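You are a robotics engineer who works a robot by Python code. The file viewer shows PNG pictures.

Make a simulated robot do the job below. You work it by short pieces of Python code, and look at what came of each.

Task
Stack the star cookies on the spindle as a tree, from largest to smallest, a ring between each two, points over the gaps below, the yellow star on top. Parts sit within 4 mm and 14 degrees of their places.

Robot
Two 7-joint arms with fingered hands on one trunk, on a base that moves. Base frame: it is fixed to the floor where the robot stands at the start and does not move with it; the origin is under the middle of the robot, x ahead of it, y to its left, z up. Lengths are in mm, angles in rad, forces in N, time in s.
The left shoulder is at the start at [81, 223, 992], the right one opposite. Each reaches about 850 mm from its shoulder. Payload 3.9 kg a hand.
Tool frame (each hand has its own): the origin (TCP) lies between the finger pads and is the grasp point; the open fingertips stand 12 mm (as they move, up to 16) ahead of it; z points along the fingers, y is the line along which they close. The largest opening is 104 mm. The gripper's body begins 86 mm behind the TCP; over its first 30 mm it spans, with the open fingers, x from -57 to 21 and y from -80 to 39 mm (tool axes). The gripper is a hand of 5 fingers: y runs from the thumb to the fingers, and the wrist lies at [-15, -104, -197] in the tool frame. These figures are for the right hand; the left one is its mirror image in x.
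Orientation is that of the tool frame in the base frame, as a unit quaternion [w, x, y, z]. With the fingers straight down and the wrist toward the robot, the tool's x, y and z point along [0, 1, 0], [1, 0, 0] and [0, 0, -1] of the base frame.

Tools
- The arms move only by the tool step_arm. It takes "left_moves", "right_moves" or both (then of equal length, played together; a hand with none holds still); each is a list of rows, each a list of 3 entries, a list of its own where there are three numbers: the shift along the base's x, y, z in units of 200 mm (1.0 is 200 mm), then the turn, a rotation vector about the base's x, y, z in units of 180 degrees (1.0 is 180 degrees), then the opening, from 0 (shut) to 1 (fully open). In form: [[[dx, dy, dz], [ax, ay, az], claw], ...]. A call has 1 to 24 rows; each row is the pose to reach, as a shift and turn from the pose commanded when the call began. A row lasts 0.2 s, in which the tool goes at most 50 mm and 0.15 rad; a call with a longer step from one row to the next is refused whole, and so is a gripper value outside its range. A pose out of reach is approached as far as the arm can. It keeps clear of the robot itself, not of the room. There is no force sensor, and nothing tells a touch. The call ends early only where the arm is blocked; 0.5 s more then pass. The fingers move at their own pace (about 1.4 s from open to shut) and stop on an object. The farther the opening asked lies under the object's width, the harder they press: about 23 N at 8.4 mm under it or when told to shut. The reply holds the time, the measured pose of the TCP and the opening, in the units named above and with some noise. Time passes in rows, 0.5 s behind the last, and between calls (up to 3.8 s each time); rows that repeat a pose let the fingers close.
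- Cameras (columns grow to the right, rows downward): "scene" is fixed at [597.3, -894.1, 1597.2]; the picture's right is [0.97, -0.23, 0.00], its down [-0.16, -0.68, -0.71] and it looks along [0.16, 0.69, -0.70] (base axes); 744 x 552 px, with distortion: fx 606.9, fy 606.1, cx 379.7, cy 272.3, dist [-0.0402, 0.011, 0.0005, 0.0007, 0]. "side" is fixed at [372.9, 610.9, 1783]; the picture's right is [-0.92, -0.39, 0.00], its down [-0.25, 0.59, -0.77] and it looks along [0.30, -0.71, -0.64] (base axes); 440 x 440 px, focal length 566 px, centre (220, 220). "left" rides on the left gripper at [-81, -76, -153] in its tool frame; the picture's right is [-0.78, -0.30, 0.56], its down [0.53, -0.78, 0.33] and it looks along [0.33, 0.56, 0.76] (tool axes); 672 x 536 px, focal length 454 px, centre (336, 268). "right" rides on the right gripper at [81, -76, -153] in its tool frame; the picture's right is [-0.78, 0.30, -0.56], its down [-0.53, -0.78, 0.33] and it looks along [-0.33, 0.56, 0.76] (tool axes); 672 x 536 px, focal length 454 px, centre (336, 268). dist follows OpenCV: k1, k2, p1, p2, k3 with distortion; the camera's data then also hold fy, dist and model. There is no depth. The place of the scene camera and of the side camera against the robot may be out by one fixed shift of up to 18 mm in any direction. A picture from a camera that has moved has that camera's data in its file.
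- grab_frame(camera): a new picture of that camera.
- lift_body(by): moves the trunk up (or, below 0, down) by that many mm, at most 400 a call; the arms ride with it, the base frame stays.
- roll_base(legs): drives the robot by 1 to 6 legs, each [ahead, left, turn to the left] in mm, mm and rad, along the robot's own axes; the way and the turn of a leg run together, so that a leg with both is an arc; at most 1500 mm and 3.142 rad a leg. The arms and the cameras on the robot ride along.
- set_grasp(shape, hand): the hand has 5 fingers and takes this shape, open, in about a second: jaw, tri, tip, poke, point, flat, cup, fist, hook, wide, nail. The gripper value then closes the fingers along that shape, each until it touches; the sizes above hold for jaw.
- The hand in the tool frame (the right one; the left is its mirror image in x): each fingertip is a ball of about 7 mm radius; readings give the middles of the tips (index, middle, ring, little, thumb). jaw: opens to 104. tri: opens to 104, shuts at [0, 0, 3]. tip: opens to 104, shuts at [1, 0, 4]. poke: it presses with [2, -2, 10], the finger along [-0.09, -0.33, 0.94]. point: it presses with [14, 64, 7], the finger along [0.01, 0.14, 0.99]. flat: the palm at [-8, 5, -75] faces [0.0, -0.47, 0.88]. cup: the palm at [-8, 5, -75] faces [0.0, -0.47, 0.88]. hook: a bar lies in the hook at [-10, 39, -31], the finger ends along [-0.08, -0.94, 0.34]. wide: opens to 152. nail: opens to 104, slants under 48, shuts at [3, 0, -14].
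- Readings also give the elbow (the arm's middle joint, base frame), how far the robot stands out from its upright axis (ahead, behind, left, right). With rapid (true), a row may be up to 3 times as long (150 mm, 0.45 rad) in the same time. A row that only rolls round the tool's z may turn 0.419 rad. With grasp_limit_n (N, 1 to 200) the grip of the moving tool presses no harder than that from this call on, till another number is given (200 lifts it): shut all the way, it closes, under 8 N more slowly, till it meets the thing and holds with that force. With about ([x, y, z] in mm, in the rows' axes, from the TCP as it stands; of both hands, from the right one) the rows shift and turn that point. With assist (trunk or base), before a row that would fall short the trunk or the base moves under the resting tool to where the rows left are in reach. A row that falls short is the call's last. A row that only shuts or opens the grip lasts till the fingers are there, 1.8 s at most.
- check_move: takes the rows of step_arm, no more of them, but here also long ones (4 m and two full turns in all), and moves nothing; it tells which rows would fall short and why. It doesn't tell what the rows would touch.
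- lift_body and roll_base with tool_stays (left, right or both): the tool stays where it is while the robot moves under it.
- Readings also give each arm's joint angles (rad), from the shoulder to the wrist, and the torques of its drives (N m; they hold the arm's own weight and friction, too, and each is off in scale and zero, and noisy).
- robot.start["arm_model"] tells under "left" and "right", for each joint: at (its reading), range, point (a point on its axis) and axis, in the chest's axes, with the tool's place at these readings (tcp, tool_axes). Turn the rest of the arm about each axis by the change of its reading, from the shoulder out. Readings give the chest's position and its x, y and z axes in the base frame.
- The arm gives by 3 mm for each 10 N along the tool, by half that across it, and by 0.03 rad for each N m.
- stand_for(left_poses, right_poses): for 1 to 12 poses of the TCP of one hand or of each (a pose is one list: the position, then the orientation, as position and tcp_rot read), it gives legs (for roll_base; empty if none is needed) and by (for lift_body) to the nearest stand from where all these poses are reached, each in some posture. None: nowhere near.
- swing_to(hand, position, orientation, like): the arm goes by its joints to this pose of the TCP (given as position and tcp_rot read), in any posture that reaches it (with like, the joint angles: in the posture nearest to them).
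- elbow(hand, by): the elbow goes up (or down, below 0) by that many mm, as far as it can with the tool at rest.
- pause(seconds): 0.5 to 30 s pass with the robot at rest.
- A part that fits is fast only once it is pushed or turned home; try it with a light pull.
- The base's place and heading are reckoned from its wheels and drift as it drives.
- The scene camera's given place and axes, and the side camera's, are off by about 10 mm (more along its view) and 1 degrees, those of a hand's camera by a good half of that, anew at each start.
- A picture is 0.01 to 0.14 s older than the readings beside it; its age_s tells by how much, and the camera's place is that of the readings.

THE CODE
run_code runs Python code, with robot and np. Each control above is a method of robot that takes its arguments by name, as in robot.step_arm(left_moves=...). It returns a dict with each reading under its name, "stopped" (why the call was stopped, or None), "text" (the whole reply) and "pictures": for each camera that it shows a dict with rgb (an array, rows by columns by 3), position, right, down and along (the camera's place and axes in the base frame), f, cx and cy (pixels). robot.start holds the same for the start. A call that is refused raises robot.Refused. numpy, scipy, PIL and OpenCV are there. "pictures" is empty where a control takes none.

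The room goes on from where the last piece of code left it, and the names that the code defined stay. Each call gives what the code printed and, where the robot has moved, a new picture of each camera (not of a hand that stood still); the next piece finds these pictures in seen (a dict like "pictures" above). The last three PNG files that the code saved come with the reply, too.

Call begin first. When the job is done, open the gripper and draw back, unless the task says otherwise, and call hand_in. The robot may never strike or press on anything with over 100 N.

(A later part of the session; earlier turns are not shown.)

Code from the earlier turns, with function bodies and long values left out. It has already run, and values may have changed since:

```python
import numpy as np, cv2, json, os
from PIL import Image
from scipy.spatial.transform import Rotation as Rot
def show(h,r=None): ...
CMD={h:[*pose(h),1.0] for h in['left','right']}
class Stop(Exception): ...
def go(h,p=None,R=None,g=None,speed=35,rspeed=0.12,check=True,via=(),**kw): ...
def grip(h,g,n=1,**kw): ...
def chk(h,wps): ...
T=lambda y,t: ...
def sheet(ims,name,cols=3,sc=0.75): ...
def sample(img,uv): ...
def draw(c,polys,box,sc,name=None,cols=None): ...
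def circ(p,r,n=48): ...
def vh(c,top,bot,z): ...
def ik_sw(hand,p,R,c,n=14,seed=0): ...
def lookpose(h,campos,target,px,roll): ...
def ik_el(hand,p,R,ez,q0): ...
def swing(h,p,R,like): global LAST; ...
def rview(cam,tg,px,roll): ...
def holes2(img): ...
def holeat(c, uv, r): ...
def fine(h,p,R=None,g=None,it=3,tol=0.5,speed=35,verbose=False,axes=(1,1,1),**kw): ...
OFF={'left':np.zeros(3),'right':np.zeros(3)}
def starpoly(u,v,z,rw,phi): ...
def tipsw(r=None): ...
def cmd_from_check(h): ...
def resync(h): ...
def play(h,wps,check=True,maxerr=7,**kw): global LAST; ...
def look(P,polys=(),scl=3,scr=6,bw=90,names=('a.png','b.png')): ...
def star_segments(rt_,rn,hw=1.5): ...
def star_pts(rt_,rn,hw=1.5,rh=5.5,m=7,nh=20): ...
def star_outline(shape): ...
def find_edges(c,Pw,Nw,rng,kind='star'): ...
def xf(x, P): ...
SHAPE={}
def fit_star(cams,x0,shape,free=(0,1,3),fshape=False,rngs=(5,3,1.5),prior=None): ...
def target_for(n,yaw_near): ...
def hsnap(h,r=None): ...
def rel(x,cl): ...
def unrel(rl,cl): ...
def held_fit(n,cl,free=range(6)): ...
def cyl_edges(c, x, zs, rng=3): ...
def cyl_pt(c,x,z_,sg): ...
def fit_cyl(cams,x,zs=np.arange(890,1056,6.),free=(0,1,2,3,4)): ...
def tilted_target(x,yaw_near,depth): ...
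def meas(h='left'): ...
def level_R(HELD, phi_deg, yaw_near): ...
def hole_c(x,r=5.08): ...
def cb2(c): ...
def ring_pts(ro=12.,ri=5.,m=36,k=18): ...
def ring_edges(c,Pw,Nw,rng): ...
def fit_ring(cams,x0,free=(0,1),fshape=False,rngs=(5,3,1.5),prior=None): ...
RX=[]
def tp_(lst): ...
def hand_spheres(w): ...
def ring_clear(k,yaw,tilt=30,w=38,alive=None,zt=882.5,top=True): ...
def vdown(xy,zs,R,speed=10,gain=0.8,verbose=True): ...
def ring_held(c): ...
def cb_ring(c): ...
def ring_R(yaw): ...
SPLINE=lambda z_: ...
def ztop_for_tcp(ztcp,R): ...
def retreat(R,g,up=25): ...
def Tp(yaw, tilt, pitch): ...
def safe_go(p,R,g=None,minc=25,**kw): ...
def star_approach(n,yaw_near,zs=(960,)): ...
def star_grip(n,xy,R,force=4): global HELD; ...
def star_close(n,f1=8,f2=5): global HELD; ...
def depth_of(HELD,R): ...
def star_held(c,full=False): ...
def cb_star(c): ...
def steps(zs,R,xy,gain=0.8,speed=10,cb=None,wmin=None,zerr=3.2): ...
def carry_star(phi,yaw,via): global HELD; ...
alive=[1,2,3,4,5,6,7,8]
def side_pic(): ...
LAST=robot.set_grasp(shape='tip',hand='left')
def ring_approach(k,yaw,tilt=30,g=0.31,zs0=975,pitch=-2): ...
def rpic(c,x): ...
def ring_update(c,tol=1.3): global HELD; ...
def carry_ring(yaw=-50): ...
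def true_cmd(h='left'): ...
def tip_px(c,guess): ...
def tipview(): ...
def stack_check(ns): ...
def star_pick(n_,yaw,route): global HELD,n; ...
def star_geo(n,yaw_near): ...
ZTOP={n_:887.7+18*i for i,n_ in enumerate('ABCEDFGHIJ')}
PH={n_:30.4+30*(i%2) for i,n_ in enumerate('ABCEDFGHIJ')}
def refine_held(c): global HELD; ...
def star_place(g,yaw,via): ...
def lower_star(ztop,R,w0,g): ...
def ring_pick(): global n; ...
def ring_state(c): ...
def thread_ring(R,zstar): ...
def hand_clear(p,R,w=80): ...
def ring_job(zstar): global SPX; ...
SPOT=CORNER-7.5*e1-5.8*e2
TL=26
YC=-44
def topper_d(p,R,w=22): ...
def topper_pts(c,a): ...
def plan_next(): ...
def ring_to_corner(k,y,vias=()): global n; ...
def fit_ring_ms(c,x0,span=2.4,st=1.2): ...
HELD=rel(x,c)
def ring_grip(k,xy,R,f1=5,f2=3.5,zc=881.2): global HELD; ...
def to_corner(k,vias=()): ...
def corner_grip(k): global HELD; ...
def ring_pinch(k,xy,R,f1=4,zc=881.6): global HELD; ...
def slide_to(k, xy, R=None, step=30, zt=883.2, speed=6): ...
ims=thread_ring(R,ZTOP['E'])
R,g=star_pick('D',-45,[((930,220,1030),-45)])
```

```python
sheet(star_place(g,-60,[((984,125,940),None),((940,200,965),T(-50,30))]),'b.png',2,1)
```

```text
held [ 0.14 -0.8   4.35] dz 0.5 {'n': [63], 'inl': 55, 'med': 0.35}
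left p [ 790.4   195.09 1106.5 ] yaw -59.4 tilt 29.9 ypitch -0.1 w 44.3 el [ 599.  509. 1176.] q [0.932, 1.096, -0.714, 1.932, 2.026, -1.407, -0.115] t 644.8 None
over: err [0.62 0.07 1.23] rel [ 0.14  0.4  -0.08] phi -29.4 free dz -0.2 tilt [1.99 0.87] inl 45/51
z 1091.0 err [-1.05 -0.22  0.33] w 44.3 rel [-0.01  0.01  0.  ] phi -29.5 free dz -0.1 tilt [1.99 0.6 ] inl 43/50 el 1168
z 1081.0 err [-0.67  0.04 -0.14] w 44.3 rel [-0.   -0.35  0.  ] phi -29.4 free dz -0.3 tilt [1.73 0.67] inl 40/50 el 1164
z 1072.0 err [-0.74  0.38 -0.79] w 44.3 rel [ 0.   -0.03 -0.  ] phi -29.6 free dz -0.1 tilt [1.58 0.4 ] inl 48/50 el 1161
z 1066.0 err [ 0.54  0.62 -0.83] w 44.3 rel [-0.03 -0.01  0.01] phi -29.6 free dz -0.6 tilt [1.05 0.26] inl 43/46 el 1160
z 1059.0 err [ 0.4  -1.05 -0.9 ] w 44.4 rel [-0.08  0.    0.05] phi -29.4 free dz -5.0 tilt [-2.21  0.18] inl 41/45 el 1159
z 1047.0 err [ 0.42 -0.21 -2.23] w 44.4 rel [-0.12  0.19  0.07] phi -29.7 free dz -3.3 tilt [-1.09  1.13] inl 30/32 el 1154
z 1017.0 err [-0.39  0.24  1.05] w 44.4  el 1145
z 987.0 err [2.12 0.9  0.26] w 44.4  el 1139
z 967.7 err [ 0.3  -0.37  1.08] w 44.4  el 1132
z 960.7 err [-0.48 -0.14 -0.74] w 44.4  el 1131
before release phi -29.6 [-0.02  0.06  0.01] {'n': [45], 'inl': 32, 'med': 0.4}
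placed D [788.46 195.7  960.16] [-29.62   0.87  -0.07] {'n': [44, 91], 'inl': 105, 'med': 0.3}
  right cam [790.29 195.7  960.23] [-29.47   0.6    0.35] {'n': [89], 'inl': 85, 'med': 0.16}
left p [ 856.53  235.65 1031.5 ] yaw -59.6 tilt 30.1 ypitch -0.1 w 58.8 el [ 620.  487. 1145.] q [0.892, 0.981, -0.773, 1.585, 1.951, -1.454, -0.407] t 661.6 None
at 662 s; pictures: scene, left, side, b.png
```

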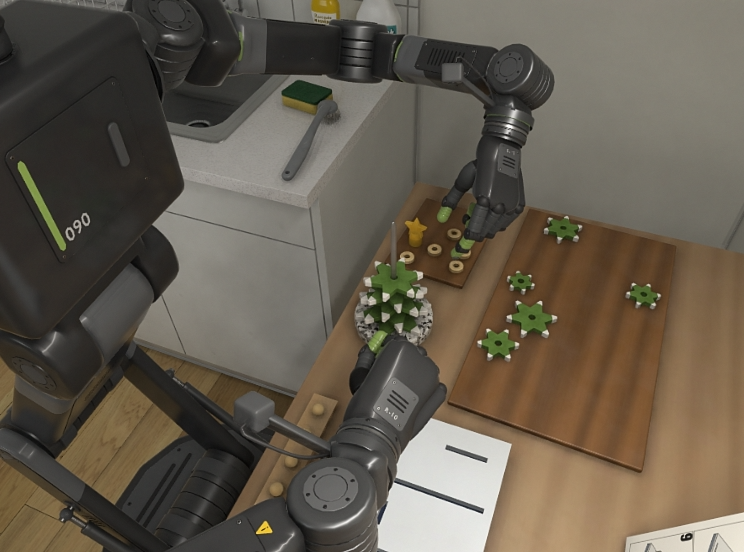

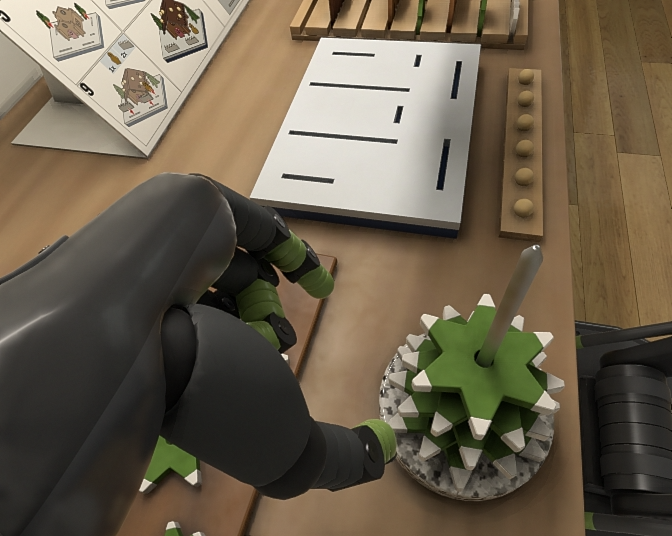

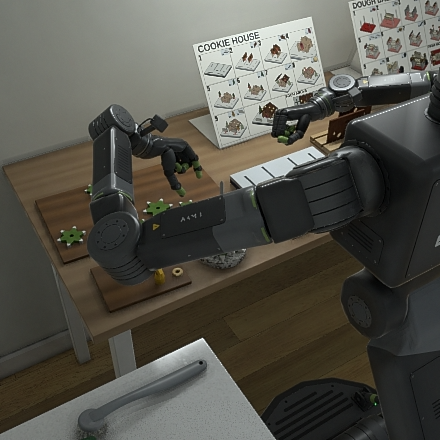

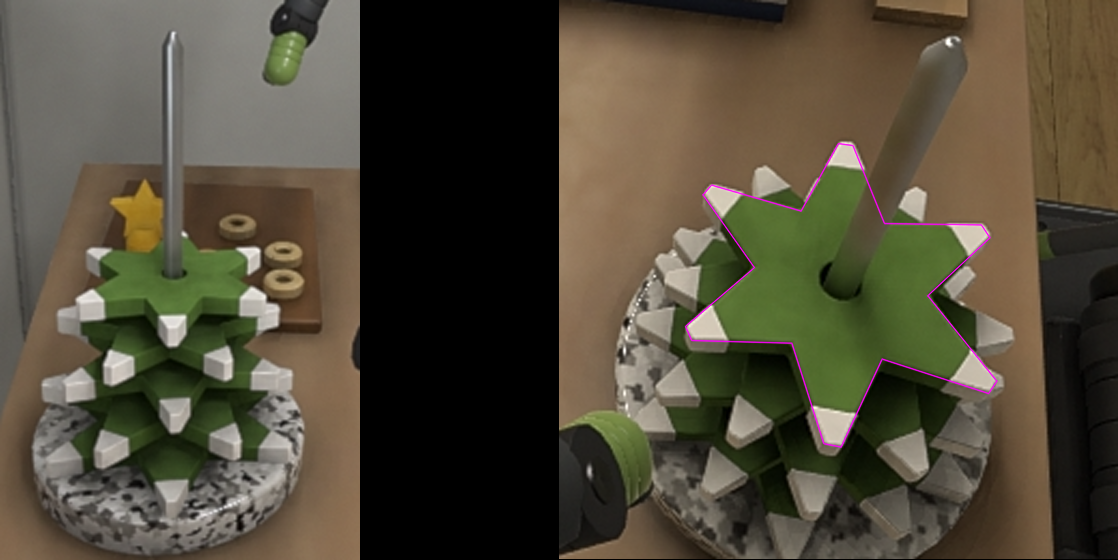

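```python
def slide_to(k,xy,R=None,step=30,zt=883.2,speed=6):
    R0=CMD['left'][1]; R=R0 if R is None else R; a=RX[k][:2].copy(); xy=np.array(xy,float); n_=max(1,int(np.ceil(np.linalg.norm(xy-a)/step)))
    rv=Rot.from_matrix(R@R0.T).as_rotvec()
    for i in range(1,n_+1):
        Ri=Rot.from_rotvec(rv*i/n_).as_matrix()@R0; q=a+(xy-a)*i/n_
        p=np.r_[q-(Ri@HELD[0])[:2],zt]; go('left',p+OFF['left'],Ri,speed=speed,rspeed=0.03)
        c=meas(); e=p-c['tcp'][0]; OFF['left']=np.clip(OFF['left']+0.5*e*[1,1,0.7],-5,5)
        x0=unrel(HELD,c); x,inf=fit_ring_ms(c,np.r_[x0[:2],880.2,0,0,0],1.2); print('  slid to',x[:2],'tcp z %.1f'%c['tcp'][0][2],'rel',rel(x,c)[0]-HELD[0],inf,'w',LAST['left_width'])
        RX[k][:2]=x[:2]
        if inf['inl']<18 or LAST['left_width']<11: Image.fromarray(rpic(c,x)).save('b.png'); raise Stop('ring lost or tipped')
    return rpic(c,x)
for k in alive: print(k,[ (y,np.round(ring_clear(k,y,tilt=TL,alive=alive,w=33),1)) for y in (-60,-44,-30)])
safe_go((860,330,1020),T(-44,TL),0.31)
xy,R=ring_approach(4,YC,tilt=TL,pitch=0,zs0=960)
i1=ring_pinch(4,xy,R); i2=slide_to(4,SPOT-[14,15]); sheet([i1,i2],'a.png',2,1)
```

```text
1 [(-60, array([ 2.5, 56.1])), (-44, array([ 3.1, 47.1])), (-30, array([ 4.6, 38.9]))]
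2 [(-60, array([7.8, 9.6])), (-44, array([5.1, 4.2])), (-30, array([ 6. , -2.4]))]
3 [(-60, array([17.1, -6.7])), (-44, array([16.9, -4.8])), (-30, array([16.9, -0.4]))]
4 [(-60, array([ 3.6, 53.6])), (-44, array([ 5.9, 49.4])), (-30, array([ 9.2, 43.8]))]
7 [(-60, array([ 1.1, 46.4])), (-44, array([ 6. , 38.1])), (-30, array([ 6.7, 29.6]))]
at [ 860.  331. 1021.] hand-sp 76 arm-sp [361, 314] el [ 557.  527. 1173.] q [ 0.77  1.22 -0.72  1.57  2.01 -1.29 -0.45] w 33.9
at [827. 407. 960.] hand-sp 111 arm-sp [372, 363] el [ 520.  538. 1182.] q [ 0.55  1.33 -0.69  1.43  2.16 -1.25 -0.79] w 33.9
ring 4 moved [-1.02 -0.4 ] {'n': [38], 'inl': 38, 'med': 0.11}
off centre [-1.35  0.25] {'n': [50], 'inl': 46, 'med': 0.24} el [ 529.  528. 1151.]
before: z 882.9 rel [-0.56 -0.04  3.22] {'n': [52], 'inl': 52, 'med': 0.15}
closed w 19.3 [-0.63 -1.64  3.09] depth 2.5 {'n': [41], 'inl': 36, 'med': 0.21} z 882.7
  slid to [835.71 426.84] tcp z 884.2 rel [0.87 0.98 1.2 ] {'n': [42], 'inl': 37, 'med': 0.14} w 17.9
  slid to [849.18 444.13] tcp z 883.6 rel [-0.02  0.66  1.03] {'n': [37], 'inl': 33, 'med': 0.08} w 17.9
  slid to [863.88 460.48] tcp z 882.5 rel [-0.38  0.34 -0.07] {'n': [40], 'inl': 36, 'med': 0.19} w 17.8
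at 677 s; pictures: scene, left, side, a.png
```

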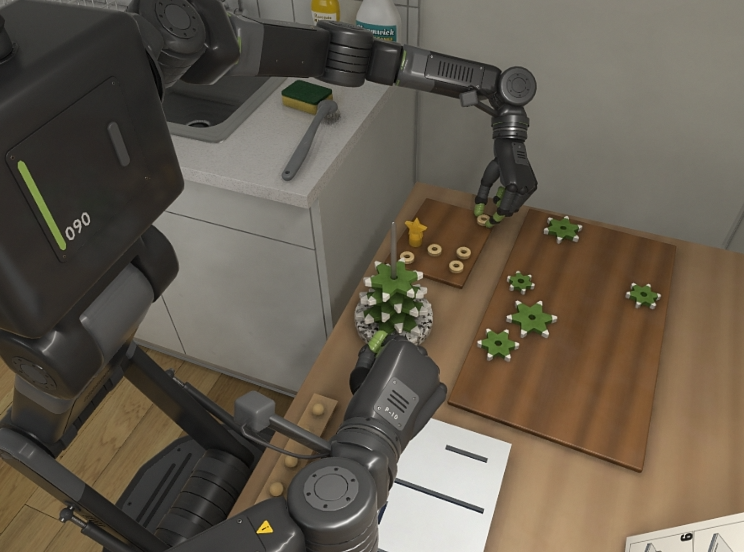

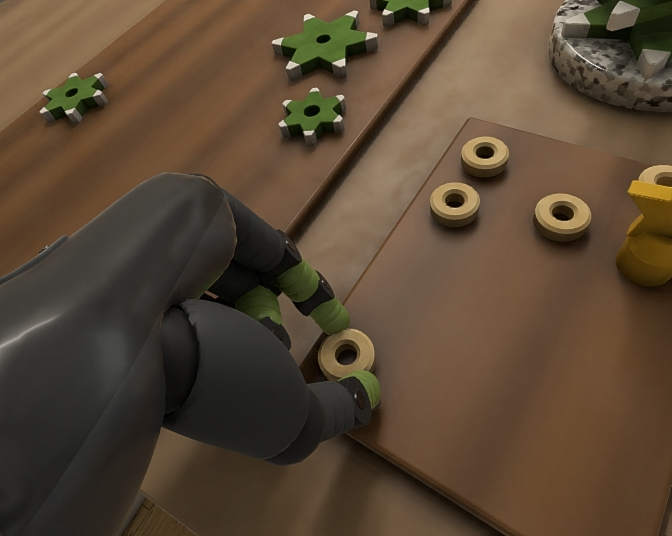

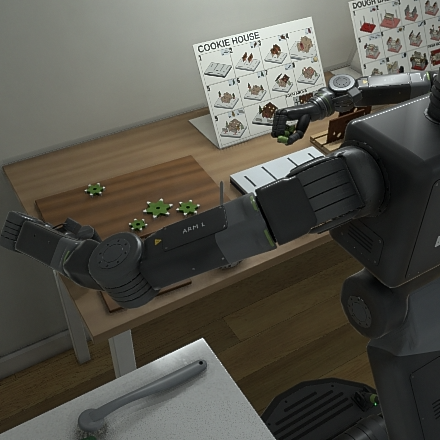

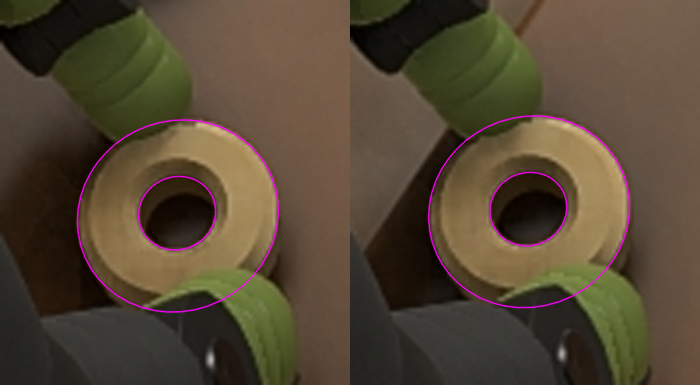

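```python
i0=slide_to(4,SPOT-[0.3,0.5],speed=4); grip('left',0.30); ims=corner_grip(4); alive.remove(4); sheet(ims,'a.png',3,1)
```

```text
slid to [877.41 477.1 ] tcp z 883.3 rel [0.28 0.51 0.54] {'n': [35], 'inl': 30, 'med': 0.12} w 17.8
on corner, from the edges 7.1 5.8 {'n': [43], 'inl': 42, 'med': 0.16}
before: z 878.9 [-2.37 -0.22 -0.28] {'n': [43], 'inl': 43, 'med': 0.23}
closed w 19.9 [-2.06 -0.65 -0.34] depth -1.2 {'n': [41], 'inl': 34, 'med': 0.13} [-1.2, 15.2, 4.8] [0.5, -17.2, 2.4]
lifted w 19.9 [-0.05  0.17  0.03] {'n': [33], 'inl': 28, 'med': 0.11}
at 684 s; pictures: scene, left, side, a.png
```

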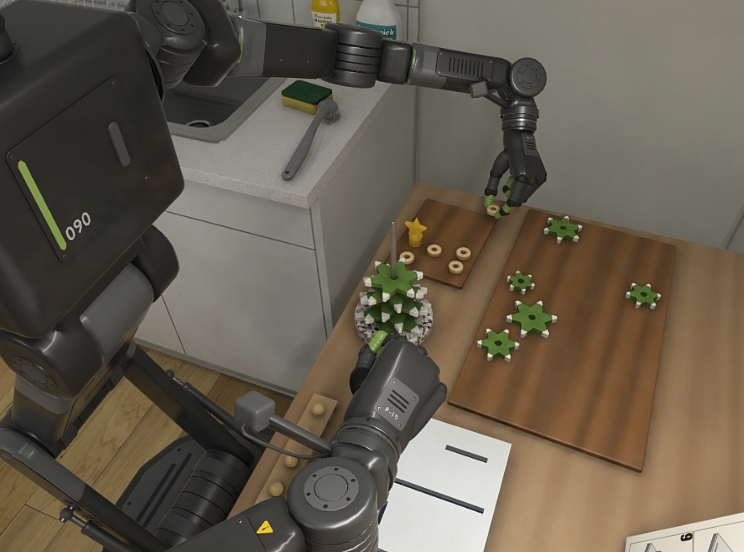

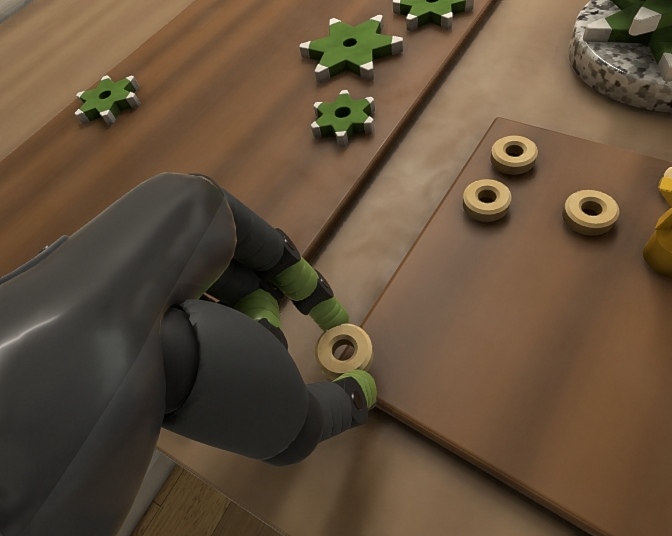

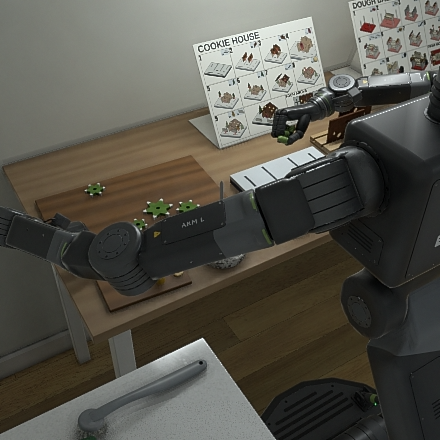

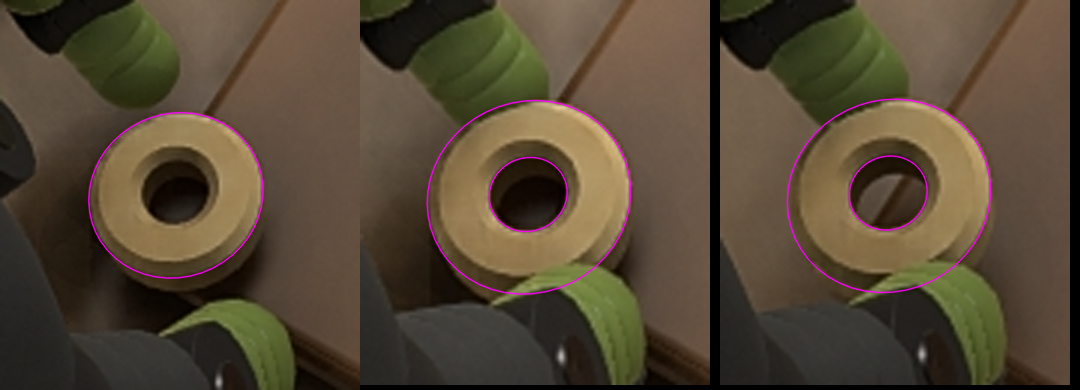

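```python
R,c,e,ims0=carry_ring(-50)
if np.hypot(*e[:2])>2: raise Stop('off')
ims=thread_ring(R,ZTOP['D']); sheet([ims0[0]]+ims,'a.png',4,1)
```

```text
hold: [-0.06  0.15  0.03] {'n': [35], 'inl': 31, 'med': 0.13} w 19.9
  hold: [ 0.33 -0.05 -0.16] {'n': [30], 'inl': 23, 'med': 0.22} w 20.2
over [-3.08  0.92  0.06]
left p [ 792.95  195.24 1101.3 ] yaw -50.1 tilt 25.8 ypitch 0.1 w 20.2 el [ 577.  523. 1187.] q [0.937, 1.196, -0.745, 2.054, 1.93, -1.246, 0.024] t 691.0 None
  hold: [ 0.06  0.06 -0.03] {'n': [21], 'inl': 17, 'med': 0.13}
z 1092.0 err [-0.34  0.88  0.47] w 20.2 rel [ 0.05  0.05 -0.02] inl 21/[27] el 1187
z 1084.0 err [-0.01 -0.15  0.14] w 20.2 rel [ 0.03 -0.01 -0.01] inl 25/[31] el 1182
z 1078.0 err [ 0.31 -0.14 -0.56] w 20.2 rel [ 0.03  0.   -0.01] inl 24/[30] el 1184
z 1073.0 err [ 0.72  0.66 -0.13] w 20.2 rel [ 0.05  0.06 -0.02] inl 25/[30] el 1177
z 1069.0 err [-0.42  0.77  0.19] w 19.7 rel [-0.65 -0.28  0.32] inl 34/[42] el 1180
z 1065.0 err [0.1  0.24 0.61] w 19.7 rel [-0.43 -0.12  0.21] inl 27/[32] el 1182
z 1060.0 err [ 0.36 -1.22 -0.61] w 19.7 rel [-0.32 -0.12  0.15] inl 19/[25] el 1181
z 1054.0 err [ 0.21 -0.21 -1.41] w 19.6 rel [-0.22 -0.    0.11] inl 15/[20] el 1179
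z 1046.0 err [ 0.32 -0.15 -0.46] w 19.6 rel [-0.24  0.04  0.12] inl 18/[20] el 1173
z 1026.0 err [ 1.47 -0.27 -0.02] w 19.7 rel [-0.26  0.13  0.13] inl 17/[17] el 1171
z 1002.0 err [0.74 0.69 0.17] w 21.0 rel [ 0.24 -0.39 -0.11] inl 15/[17] el 1168
z 976.8 err [ 0.67  0.17 -0.53] w 21.0 rel [ 0.04 -0.24 -0.02] inl 18/[19] el 1158
ring rests at [788.11 196.05 969.25] expected z 969.0 {'n': [42, 37], 'inl': 49, 'med': 0.29}
left p [ 848.13  244.33 1033.9 ] yaw -50.2 tilt 25.9 ypitch -0.0 w 33.9 el [ 584.  512. 1165.] q [0.843, 1.126, -0.78, 1.754, 1.916, -1.257, -0.284] t 709.3 None
at 709 s; pictures: scene, left, side, a.png
```

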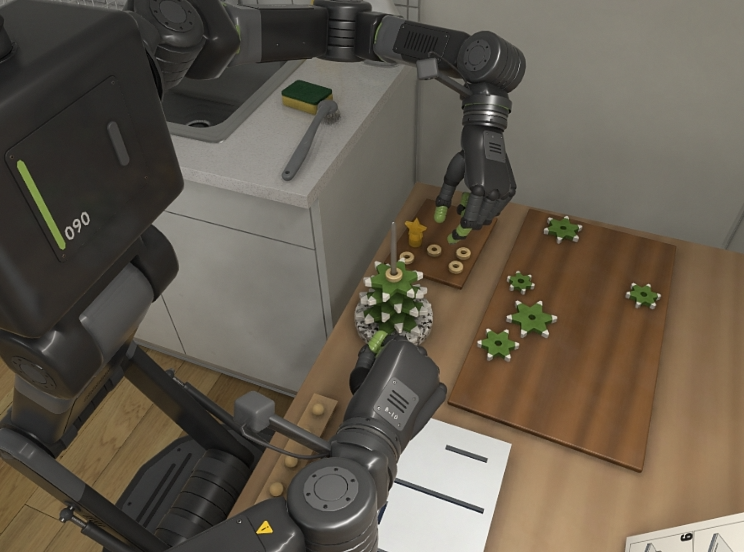

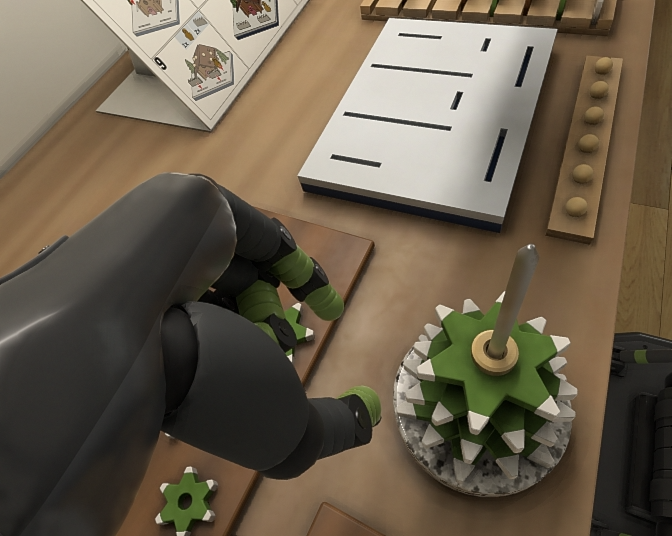

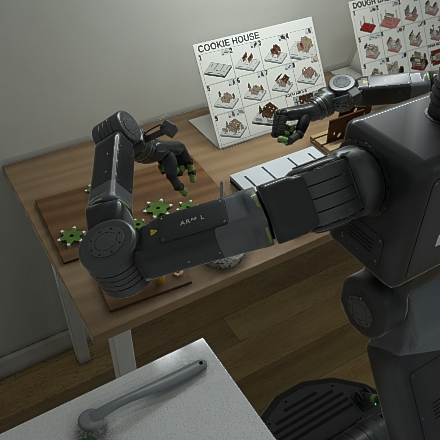

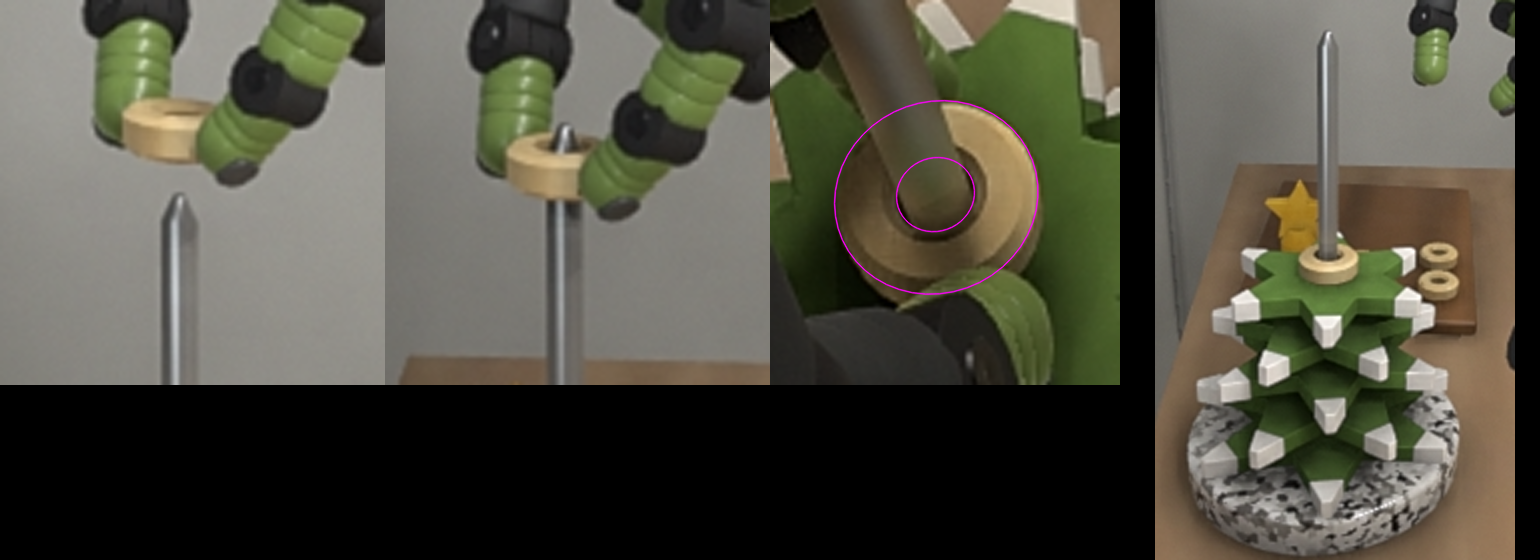

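```python
R,g=star_pick('F',-11,[((930,270,1040),-30)])
```

```text
at [ 930.  270. 1040.] hand-sp 79 arm-sp [336, 276] el [ 606.  502. 1160.] q [ 0.93  1.06 -0.82  1.54  1.84 -1.15 -0.08] w 54.2
at [990. 261. 984.] hand-sp 113 arm-sp [320, 237] el [ 619.  486. 1137.] q [ 0.88  0.98 -0.88  1.49  1.58 -0.89  0.23] w 54.2
at [987. 261. 948.] hand-sp 114 arm-sp [317, 226] el [ 617.  481. 1123.] q [ 0.82  0.95 -0.89  1.46  1.57 -0.83  0.19] w 54.2
 z 925 err [-0.64  0.81  0.36]
F at [989.25 259.02] [ 0.43 -0.55] -0.010684752874143454 {'n': [74], 'inl': 71, 'med': 0.23}
 z 906 err [-1.19 -1.03  0.21]
 z 896 err [ 0.8   0.68 -0.42]
([309, 221], array([ 617.,  471., 1107.]), array([ 906.,  392., 1060.]))
F off centre [-0.2   0.52] {'n': [76], 'inl': 68, 'med': 0.28}
before: z 882.0 [-0.19  0.83] [ 0.43 -0.17  4.41] {'n': [77], 'inl': 70, 'med': 0.26} [306, 221]
closed w 40.8 (2rn 39.5) depth 4.2 [ 0.16 -0.78  4.71] {'n': [64], 'inl': 59, 'med': 0.22}
lifted w 40.7 rel [-0.03 -0.25  0.02] phi 19.3 free dz -0.1 tilt [ 0.38 -0.27] inl 62/65
at 722 s; pictures: scene, left, side, a.png
```

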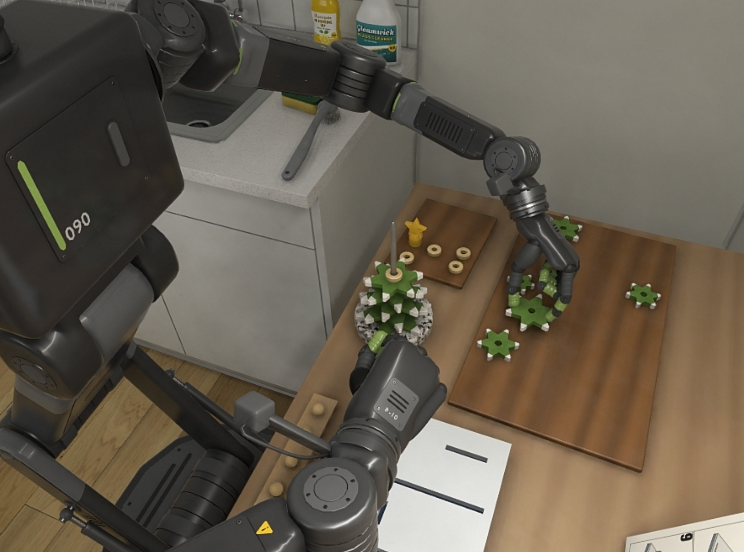

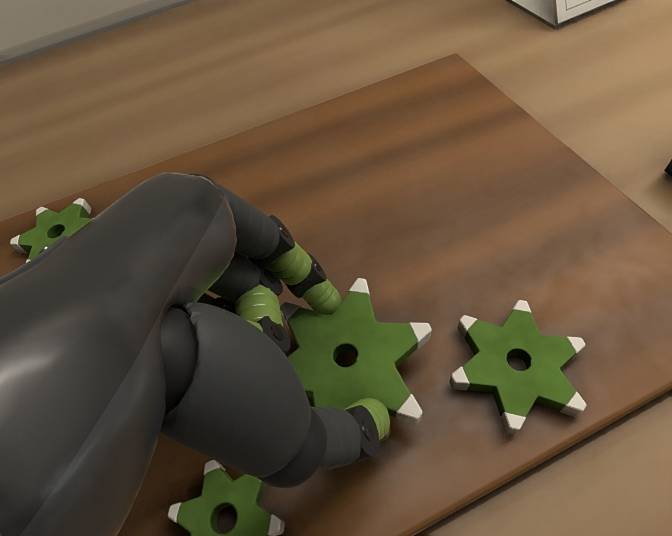

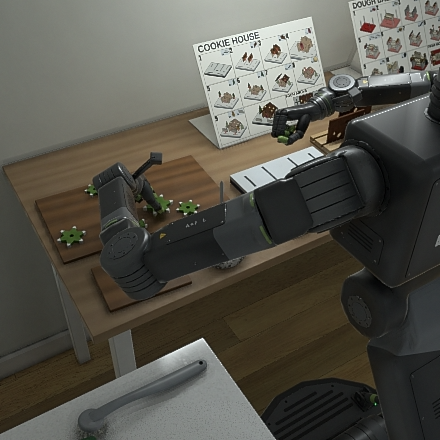

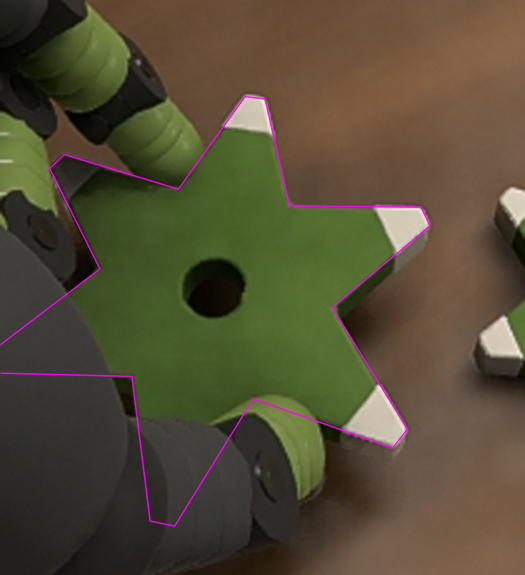

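```python
sheet(star_place(g,-30,[((988,260,940),None),((935,270,975),T(-20,30))]),'b.png',2,1)
```

```text
held [-0.1  -1.27  4.22] dz 0.6 {'n': [69], 'inl': 59, 'med': 0.23}
left p [ 789.09  196.5  1107.9 ] yaw -29.7 tilt 29.9 ypitch -0.2 w 41.2 el [ 531.  542. 1215.] q [0.867, 1.367, -0.733, 2.21, 1.824, -1.002, 0.387] t 726.4 None
over: err [ 0.85  0.55 -0.64] rel [ 0.3   0.6  -0.17] phi 0.2 free dz -0.8 tilt [0.54 1.26] inl 44/46
z 1091.0 err [ 0.46 -1.24 -0.87] w 40.1 rel [-0.28 -0.28  0.16] phi 0.9 free dz -1.7 tilt [-0.15  0.12] inl 46/50 el 1216
z 1081.0 err [-0.23  1.06  0.49] w 40.1 rel [-0.27 -0.24  0.16] phi 0.9 free dz -1.9 tilt [-0.18  0.26] inl 45/52 el 1210
z 1072.0 err [ 0.   -0.08 -0.74] w 40.1 rel [-0.26 -0.29  0.16] phi 0.9 free dz -1.5 tilt [-0.15 -0.05] inl 47/52 el 1213
z 1066.0 err [-1.41 -0.96  1.09] w 40.1 rel [-0.36 -0.22  0.21] phi 1.0 free dz -1.9 tilt [-1.16  0.12] inl 45/51 el 1211
z 1059.0 err [ 0.58  0.23 -0.09] w 40.1 rel [-0.15 -0.14  0.09] phi 0.7 free dz -2.8 tilt [-1.42 -0.67] inl 42/44 el 1210
z 1047.0 err [ 0.34 -1.02 -0.36] w 40.1 rel [-0.43 -0.42  0.25] phi 1.4 free dz -3.1 tilt [-1.36 -1.55] inl 36/37 el 1204
z 1017.0 err [ 0.26  0.54 -0.38] w 40.3  el 1197
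z 985.7 err [-0.81 -0.33  1.05] w 40.4  el 1191
z 978.7 err [-0.27  0.26 -0.22] w 40.4  el 1190
before release phi 0.7 [-0.13 -0.8   0.08] {'n': [49], 'inl': 35, 'med': 0.35}
placed F [789.3  195.7  978.61] [1.4  1.66 0.02] {'n': [56, 94], 'inl': 121, 'med': 0.31}
  right cam [789.54 195.7  977.39] [2.06 0.55 0.38] {'n': [93], 'inl': 85, 'med': 0.24}
left p [ 827.03  261.1  1050.1 ] yaw -29.8 tilt 30.3 ypitch -0.3 w 55.6 el [ 522.  541. 1209.] q [0.77, 1.395, -0.805, 1.963, 1.96, -0.946, 0.012] t 742.4 None
at 742 s; pictures: scene, left, side, b.png
```

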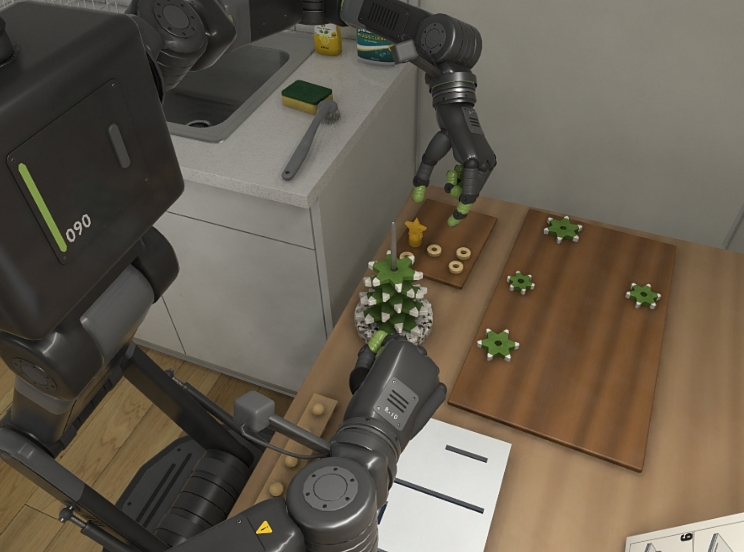

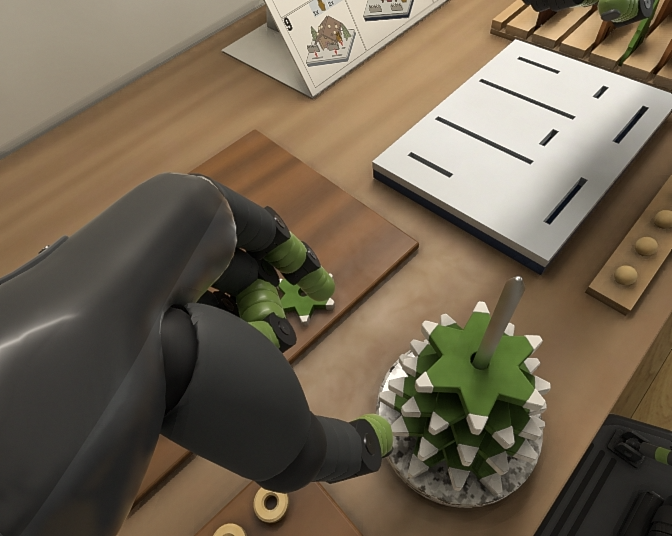

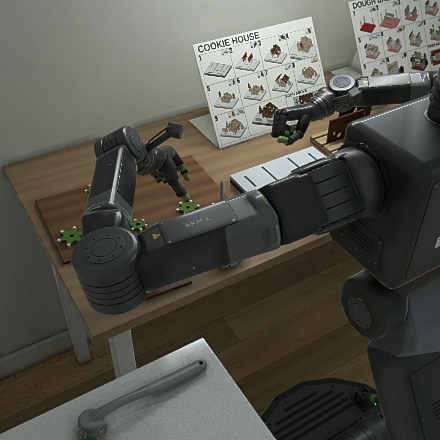

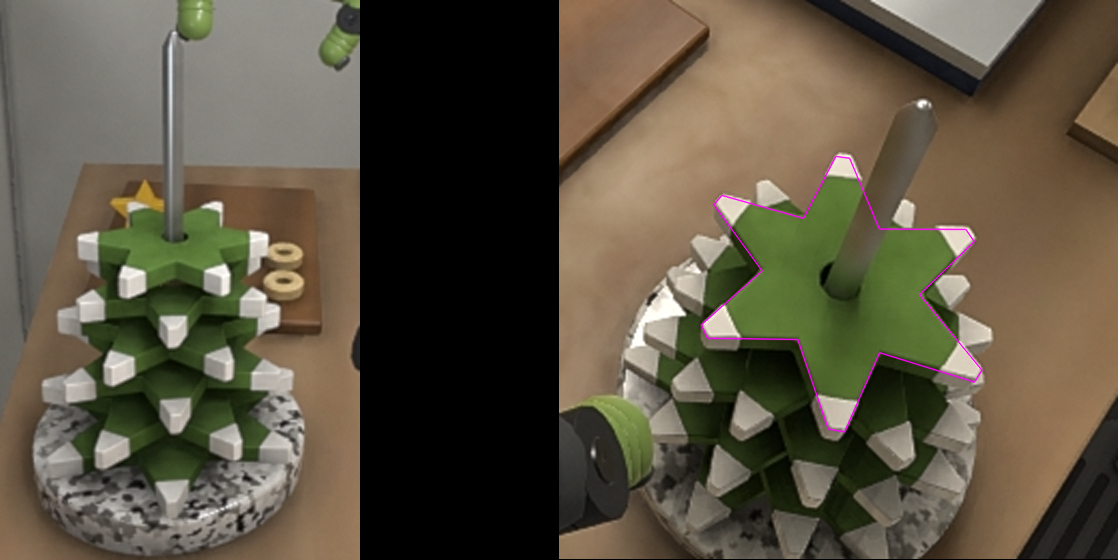

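```python
def fix_elbow(lim=1.25,target=1150):
    global LAST
    if LAST['left_joint angles'][1]>lim:
        LAST=robot.elbow(hand='left',by=float(target-LAST['left_elbow'][2])); show('left'); print(np.round(true_cmd()-CMD['left'][0],1))
safe_go((870,320,1040),T(-44,TL),0.31); fix_elbow()
xy,R=ring_approach(1,-32,tilt=TL,pitch=0,zs0=960)
i1=ring_pinch(1,xy,R); i2=slide_to(1,SPOT-[14,15],R=Tp(YC,TL,0)); sheet([i1,i2],'a.png',2,1)
```

```text
at [ 872.  320. 1040.] hand-sp 79 arm-sp [358, 314] el [ 570.  523. 1178.] q [ 0.87  1.2  -0.78  1.57  2.   -1.31 -0.41] w 32.7
at [855. 368. 962.] hand-sp 115 arm-sp [373, 322] el [ 521.  539. 1186.] q [ 0.6   1.34 -0.78  1.57  2.09 -1.   -0.51] w 31.5
ring 1 moved [-0.21 -2.05] {'n': [44], 'inl': 44, 'med': 0.15}
off centre [-0.83 -1.57] {'n': [51], 'inl': 47, 'med': 0.13} el [ 529.  531. 1162.]
before: z 882.1 rel [-1.27 -0.2   2.77] {'n': [47], 'inl': 47, 'med': 0.17}
closed w 17.9 [-1.05 -2.53  2.99] depth 2.2 {'n': [42], 'inl': 38, 'med': 0.2} z 882.4
  slid to [853.22 388.89] tcp z 884.0 rel [0.7  1.03 1.38] {'n': [41], 'inl': 38, 'med': 0.11} w 16.7
  slid to [857.87 413.99] tcp z 883.4 rel [0.53 0.75 0.86] {'n': [38], 'inl': 36, 'med': 0.1} w 16.7
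  slid to [859.55 439.28] tcp z 882.1 rel [ 0.59  0.03 -0.65] {'n': [39], 'inl': 34, 'med': 0.25} w 20.1
  slid to [864.19 461.29] tcp z 883.3 rel [1.06 0.37 0.4 ] {'n': [37], 'inl': 30, 'med': 0.12} w 19.4
at 758 s; pictures: scene, left, side, a.png
```

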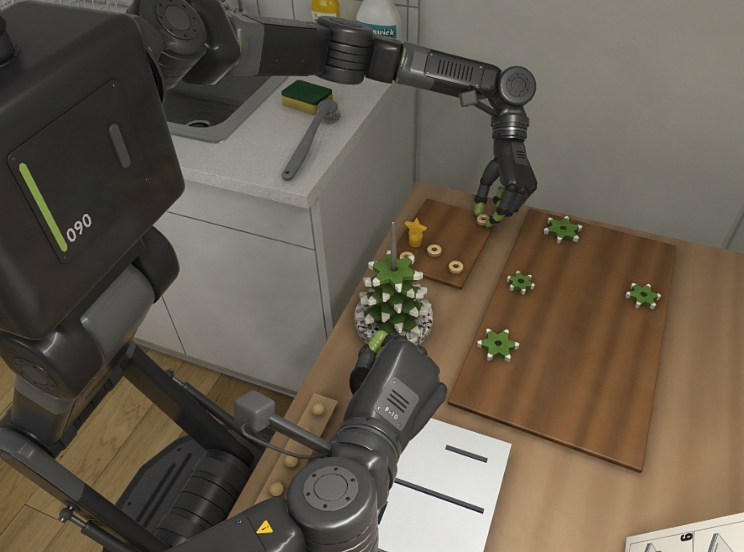

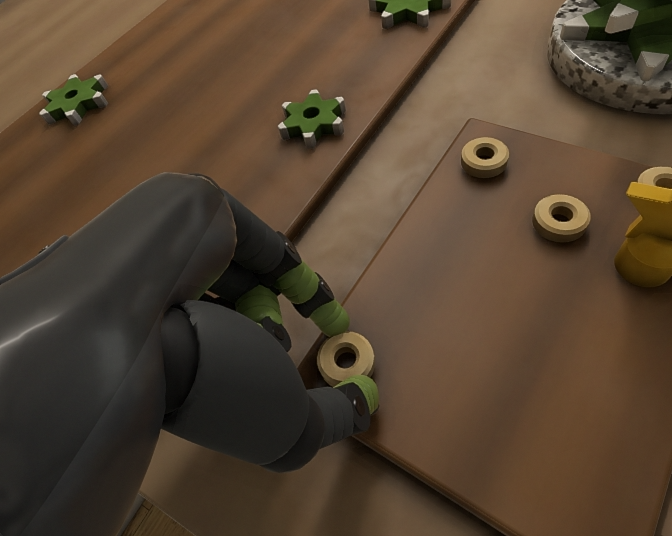

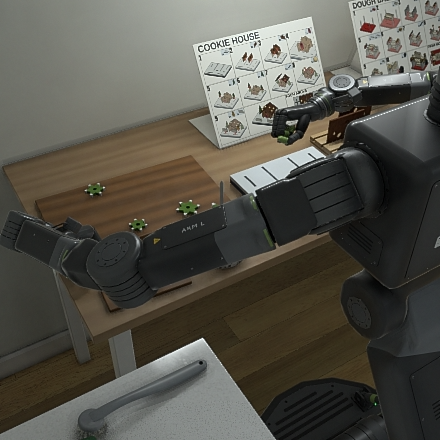

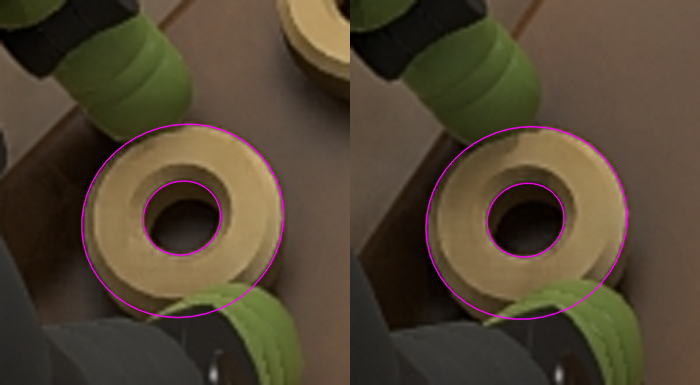

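```python
i0=slide_to(1,SPOT-[0.5,0.5],speed=4); grip('left',0.30); ims=corner_grip(1); alive.remove(1)
R,c,e,ims0=carry_ring(-50); sheet(ims+[ims0[0]],'a.png',4,1)
```

```text
slid to [875.86 476.84] tcp z 882.5 rel [ 0.74  0.04 -0.31] {'n': [35], 'inl': 30, 'med': 0.15} w 19.4
on corner, from the edges 8.9 6.4 {'n': [39], 'inl': 39, 'med': 0.16}
before: z 879.6 [-1.23 -0.5  -0.05] {'n': [47], 'inl': 46, 'med': 0.15}
closed w 19.7 [-0.76  0.39 -0.14] depth -0.5 {'n': [37], 'inl': 30, 'med': 0.11} [-1.2, 17.2, 3.7] [0.1, -17.3, 2.9]
lifted w 20.0 [-0.16  0.43  0.08] {'n': [31], 'inl': 27, 'med': 0.09}
  hold: [-0.17  0.43  0.08] {'n': [33], 'inl': 29, 'med': 0.14} w 20.0
  hold: [ 0.56 -0.06 -0.27] {'n': [34], 'inl': 25, 'med': 0.22} w 20.0
over [-0.78  0.04  0.94]
left p [ 788.71  195.63 1102.  ] yaw -50.1 tilt 26.4 ypitch -0.1 w 20.0 el [ 575.  523. 1196.] q [0.955, 1.218, -0.785, 2.061, 1.951, -1.218, 0.009] t 772.6 None
  hold: [ 0.03  0.08 -0.02] {'n': [27], 'inl': 22, 'med': 0.26}
z 1092.0 err [ 0.49 -0.19  0.74] w 20.0 rel [ 0.04  0.1  -0.02] inl 23/[28] el 1194
z 1084.0 err [ 0.39  0.68 -0.69] w 20.0 rel [ 0.03  0.05 -0.01] inl 22/[27] el 1194
at 774 s; pictures: scene, left, side, a.png
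```

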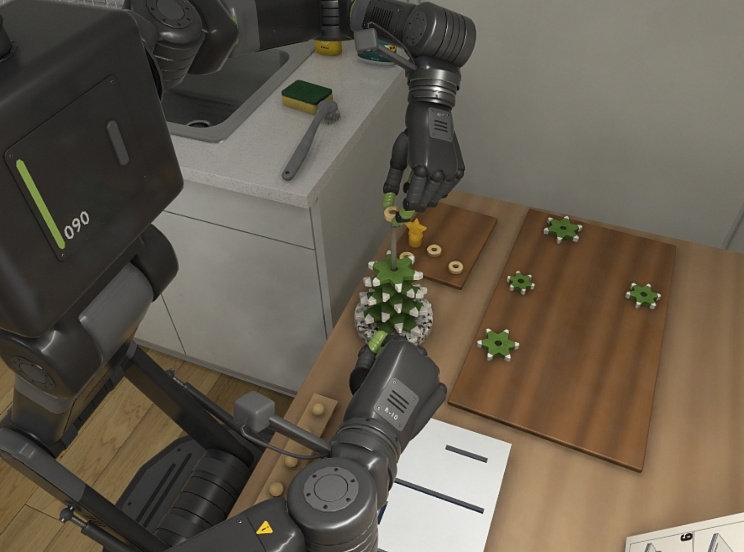

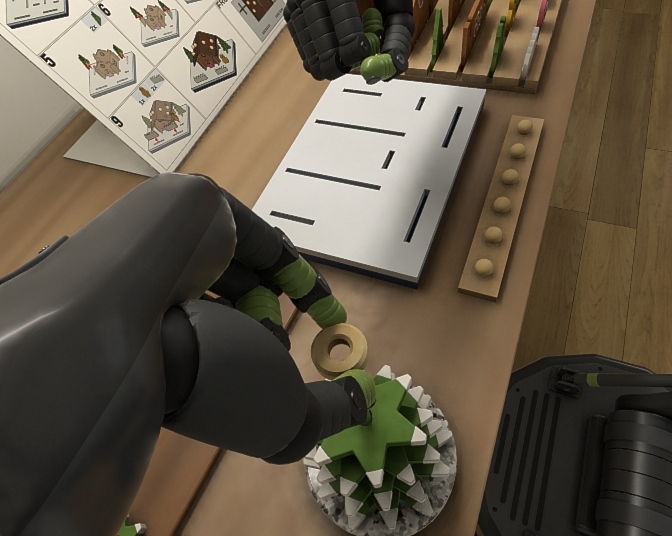

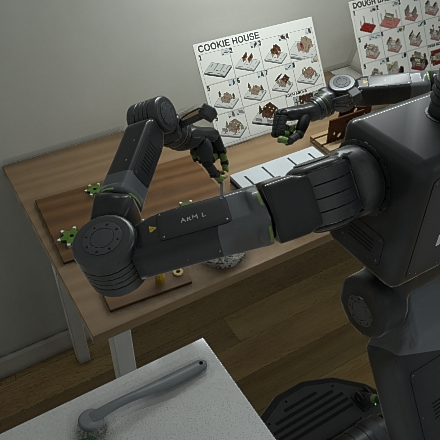

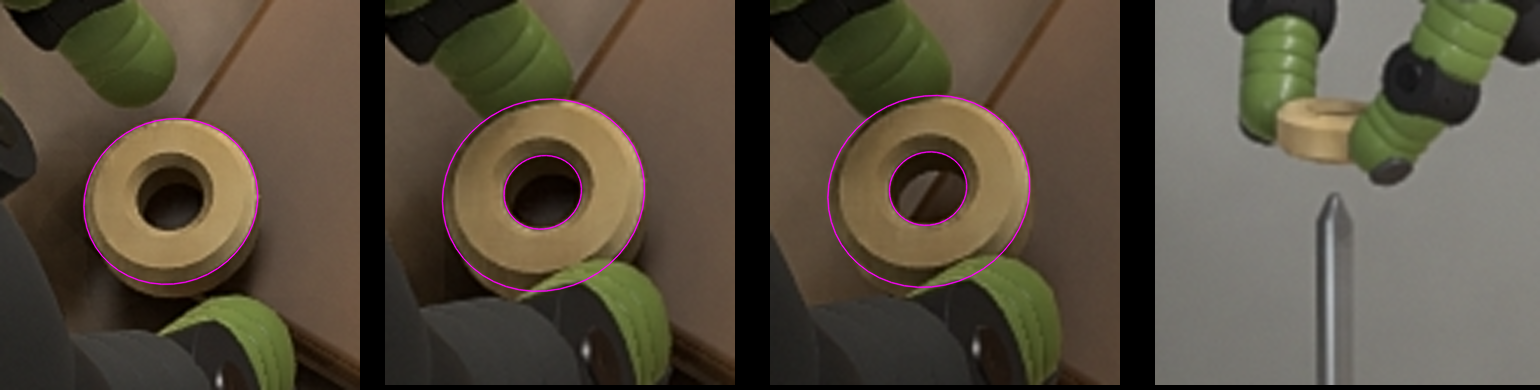

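```python
ims=thread_ring(R,ZTOP['F']); sheet(ims,'a.png',3,1)
for y in (57,-3,-63):
    xy,Rg,g=star_geo('G',y); print(y,chk('left',[((930,380,1050),T(y/2,30)),(np.r_[xy,985],Rg),(np.r_[xy,881],Rg)])[:420])
```

```text
z 1078.0 err [-0.39  0.45 -0.02] w 20.0 rel [-0.01 -0.02  0.  ] inl 33/[39] el 1190
z 1073.0 err [-1.62  1.54 -0.42] w 20.3 rel [-0.2   0.14  0.1 ] inl 26/[33] el 1186
z 1069.0 err [-1.49  0.02 -1.02] w 20.3 rel [-0.2  0.2  0.1] inl 22/[28] el 1189
z 1065.0 err [ 0.4  -0.28 -0.28] w 20.3 rel [-0.22  0.15  0.11] inl 33/[42] el 1187
z 1060.0 err [ 1.35 -0.37  0.12] w 20.3 rel [-0.19  0.14  0.09] inl 21/[27] el 1185
z 1054.0 err [0.32 0.83 0.54] w 20.7 rel [ 0.15 -0.45 -0.07] inl 14/[17] el 1188
z 1046.0 err [ 0.45  0.08 -0.07] w 20.6 rel [-0.1  -0.36  0.05] inl 18/[23] el 1186
z 1026.0 err [-0.87  0.48 -0.55] w 20.6 rel [-0.33 -0.39  0.16] inl 15/[17] el 1181
z 994.1 err [-1.46 -0.27 -0.76] w 20.5 rel [-0.26 -0.23  0.13] inl 16/[18] el 1172
ring rests at [787.81 196.13 986.9 ] expected z 987.0 {'n': [44, 43], 'inl': 54, 'med': 0.5}
left p [ 847.87  245.61 1053.1 ] yaw -50.3 tilt 26.0 ypitch 0.1 w 30.7 el [ 584.  516. 1177.] q [0.93, 1.154, -0.84, 1.765, 1.963, -1.262, -0.269] t 789.9 None
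57 every row is in reach
left fingertips at the last pose, as now bent (base frame): [[1122.0, -154.0, 878.0], [1084.0, -133.0, 917.0], [1074.0, -117.0, 916.0], [1068.0, -106.0, 917.0], [1078.0, -171.0, 878.0]]
-3 every row is in reach
left fingertips at the last pose, as now bent (base frame): [[1118.0, -176.0, 878.0], [1117.0, -133.0, 917.0], [1125.0, -117.0, 916.0], [1132.0, -106.0, 917.0], [1081.0, -147.0, 878.0]]
-63 left hand would fall short: row 2, 3 (row 2: the arm is stretched; short by 76.0 mm and 0.297 rad; no clear posture reaches the last pose from here; it does with the base 100.0 mm ahead and 0.0 to the left and the trunk moved by -300.0; with assist the robot looks for a place from which the rows are in reach)
left fingertips at the last pose, as now bent (base frame): [[1097.0, -184.0, 878.0], [1134.0, -161.0, 917.0]
at 790 s; pictures: scene, left, side, a.png
```

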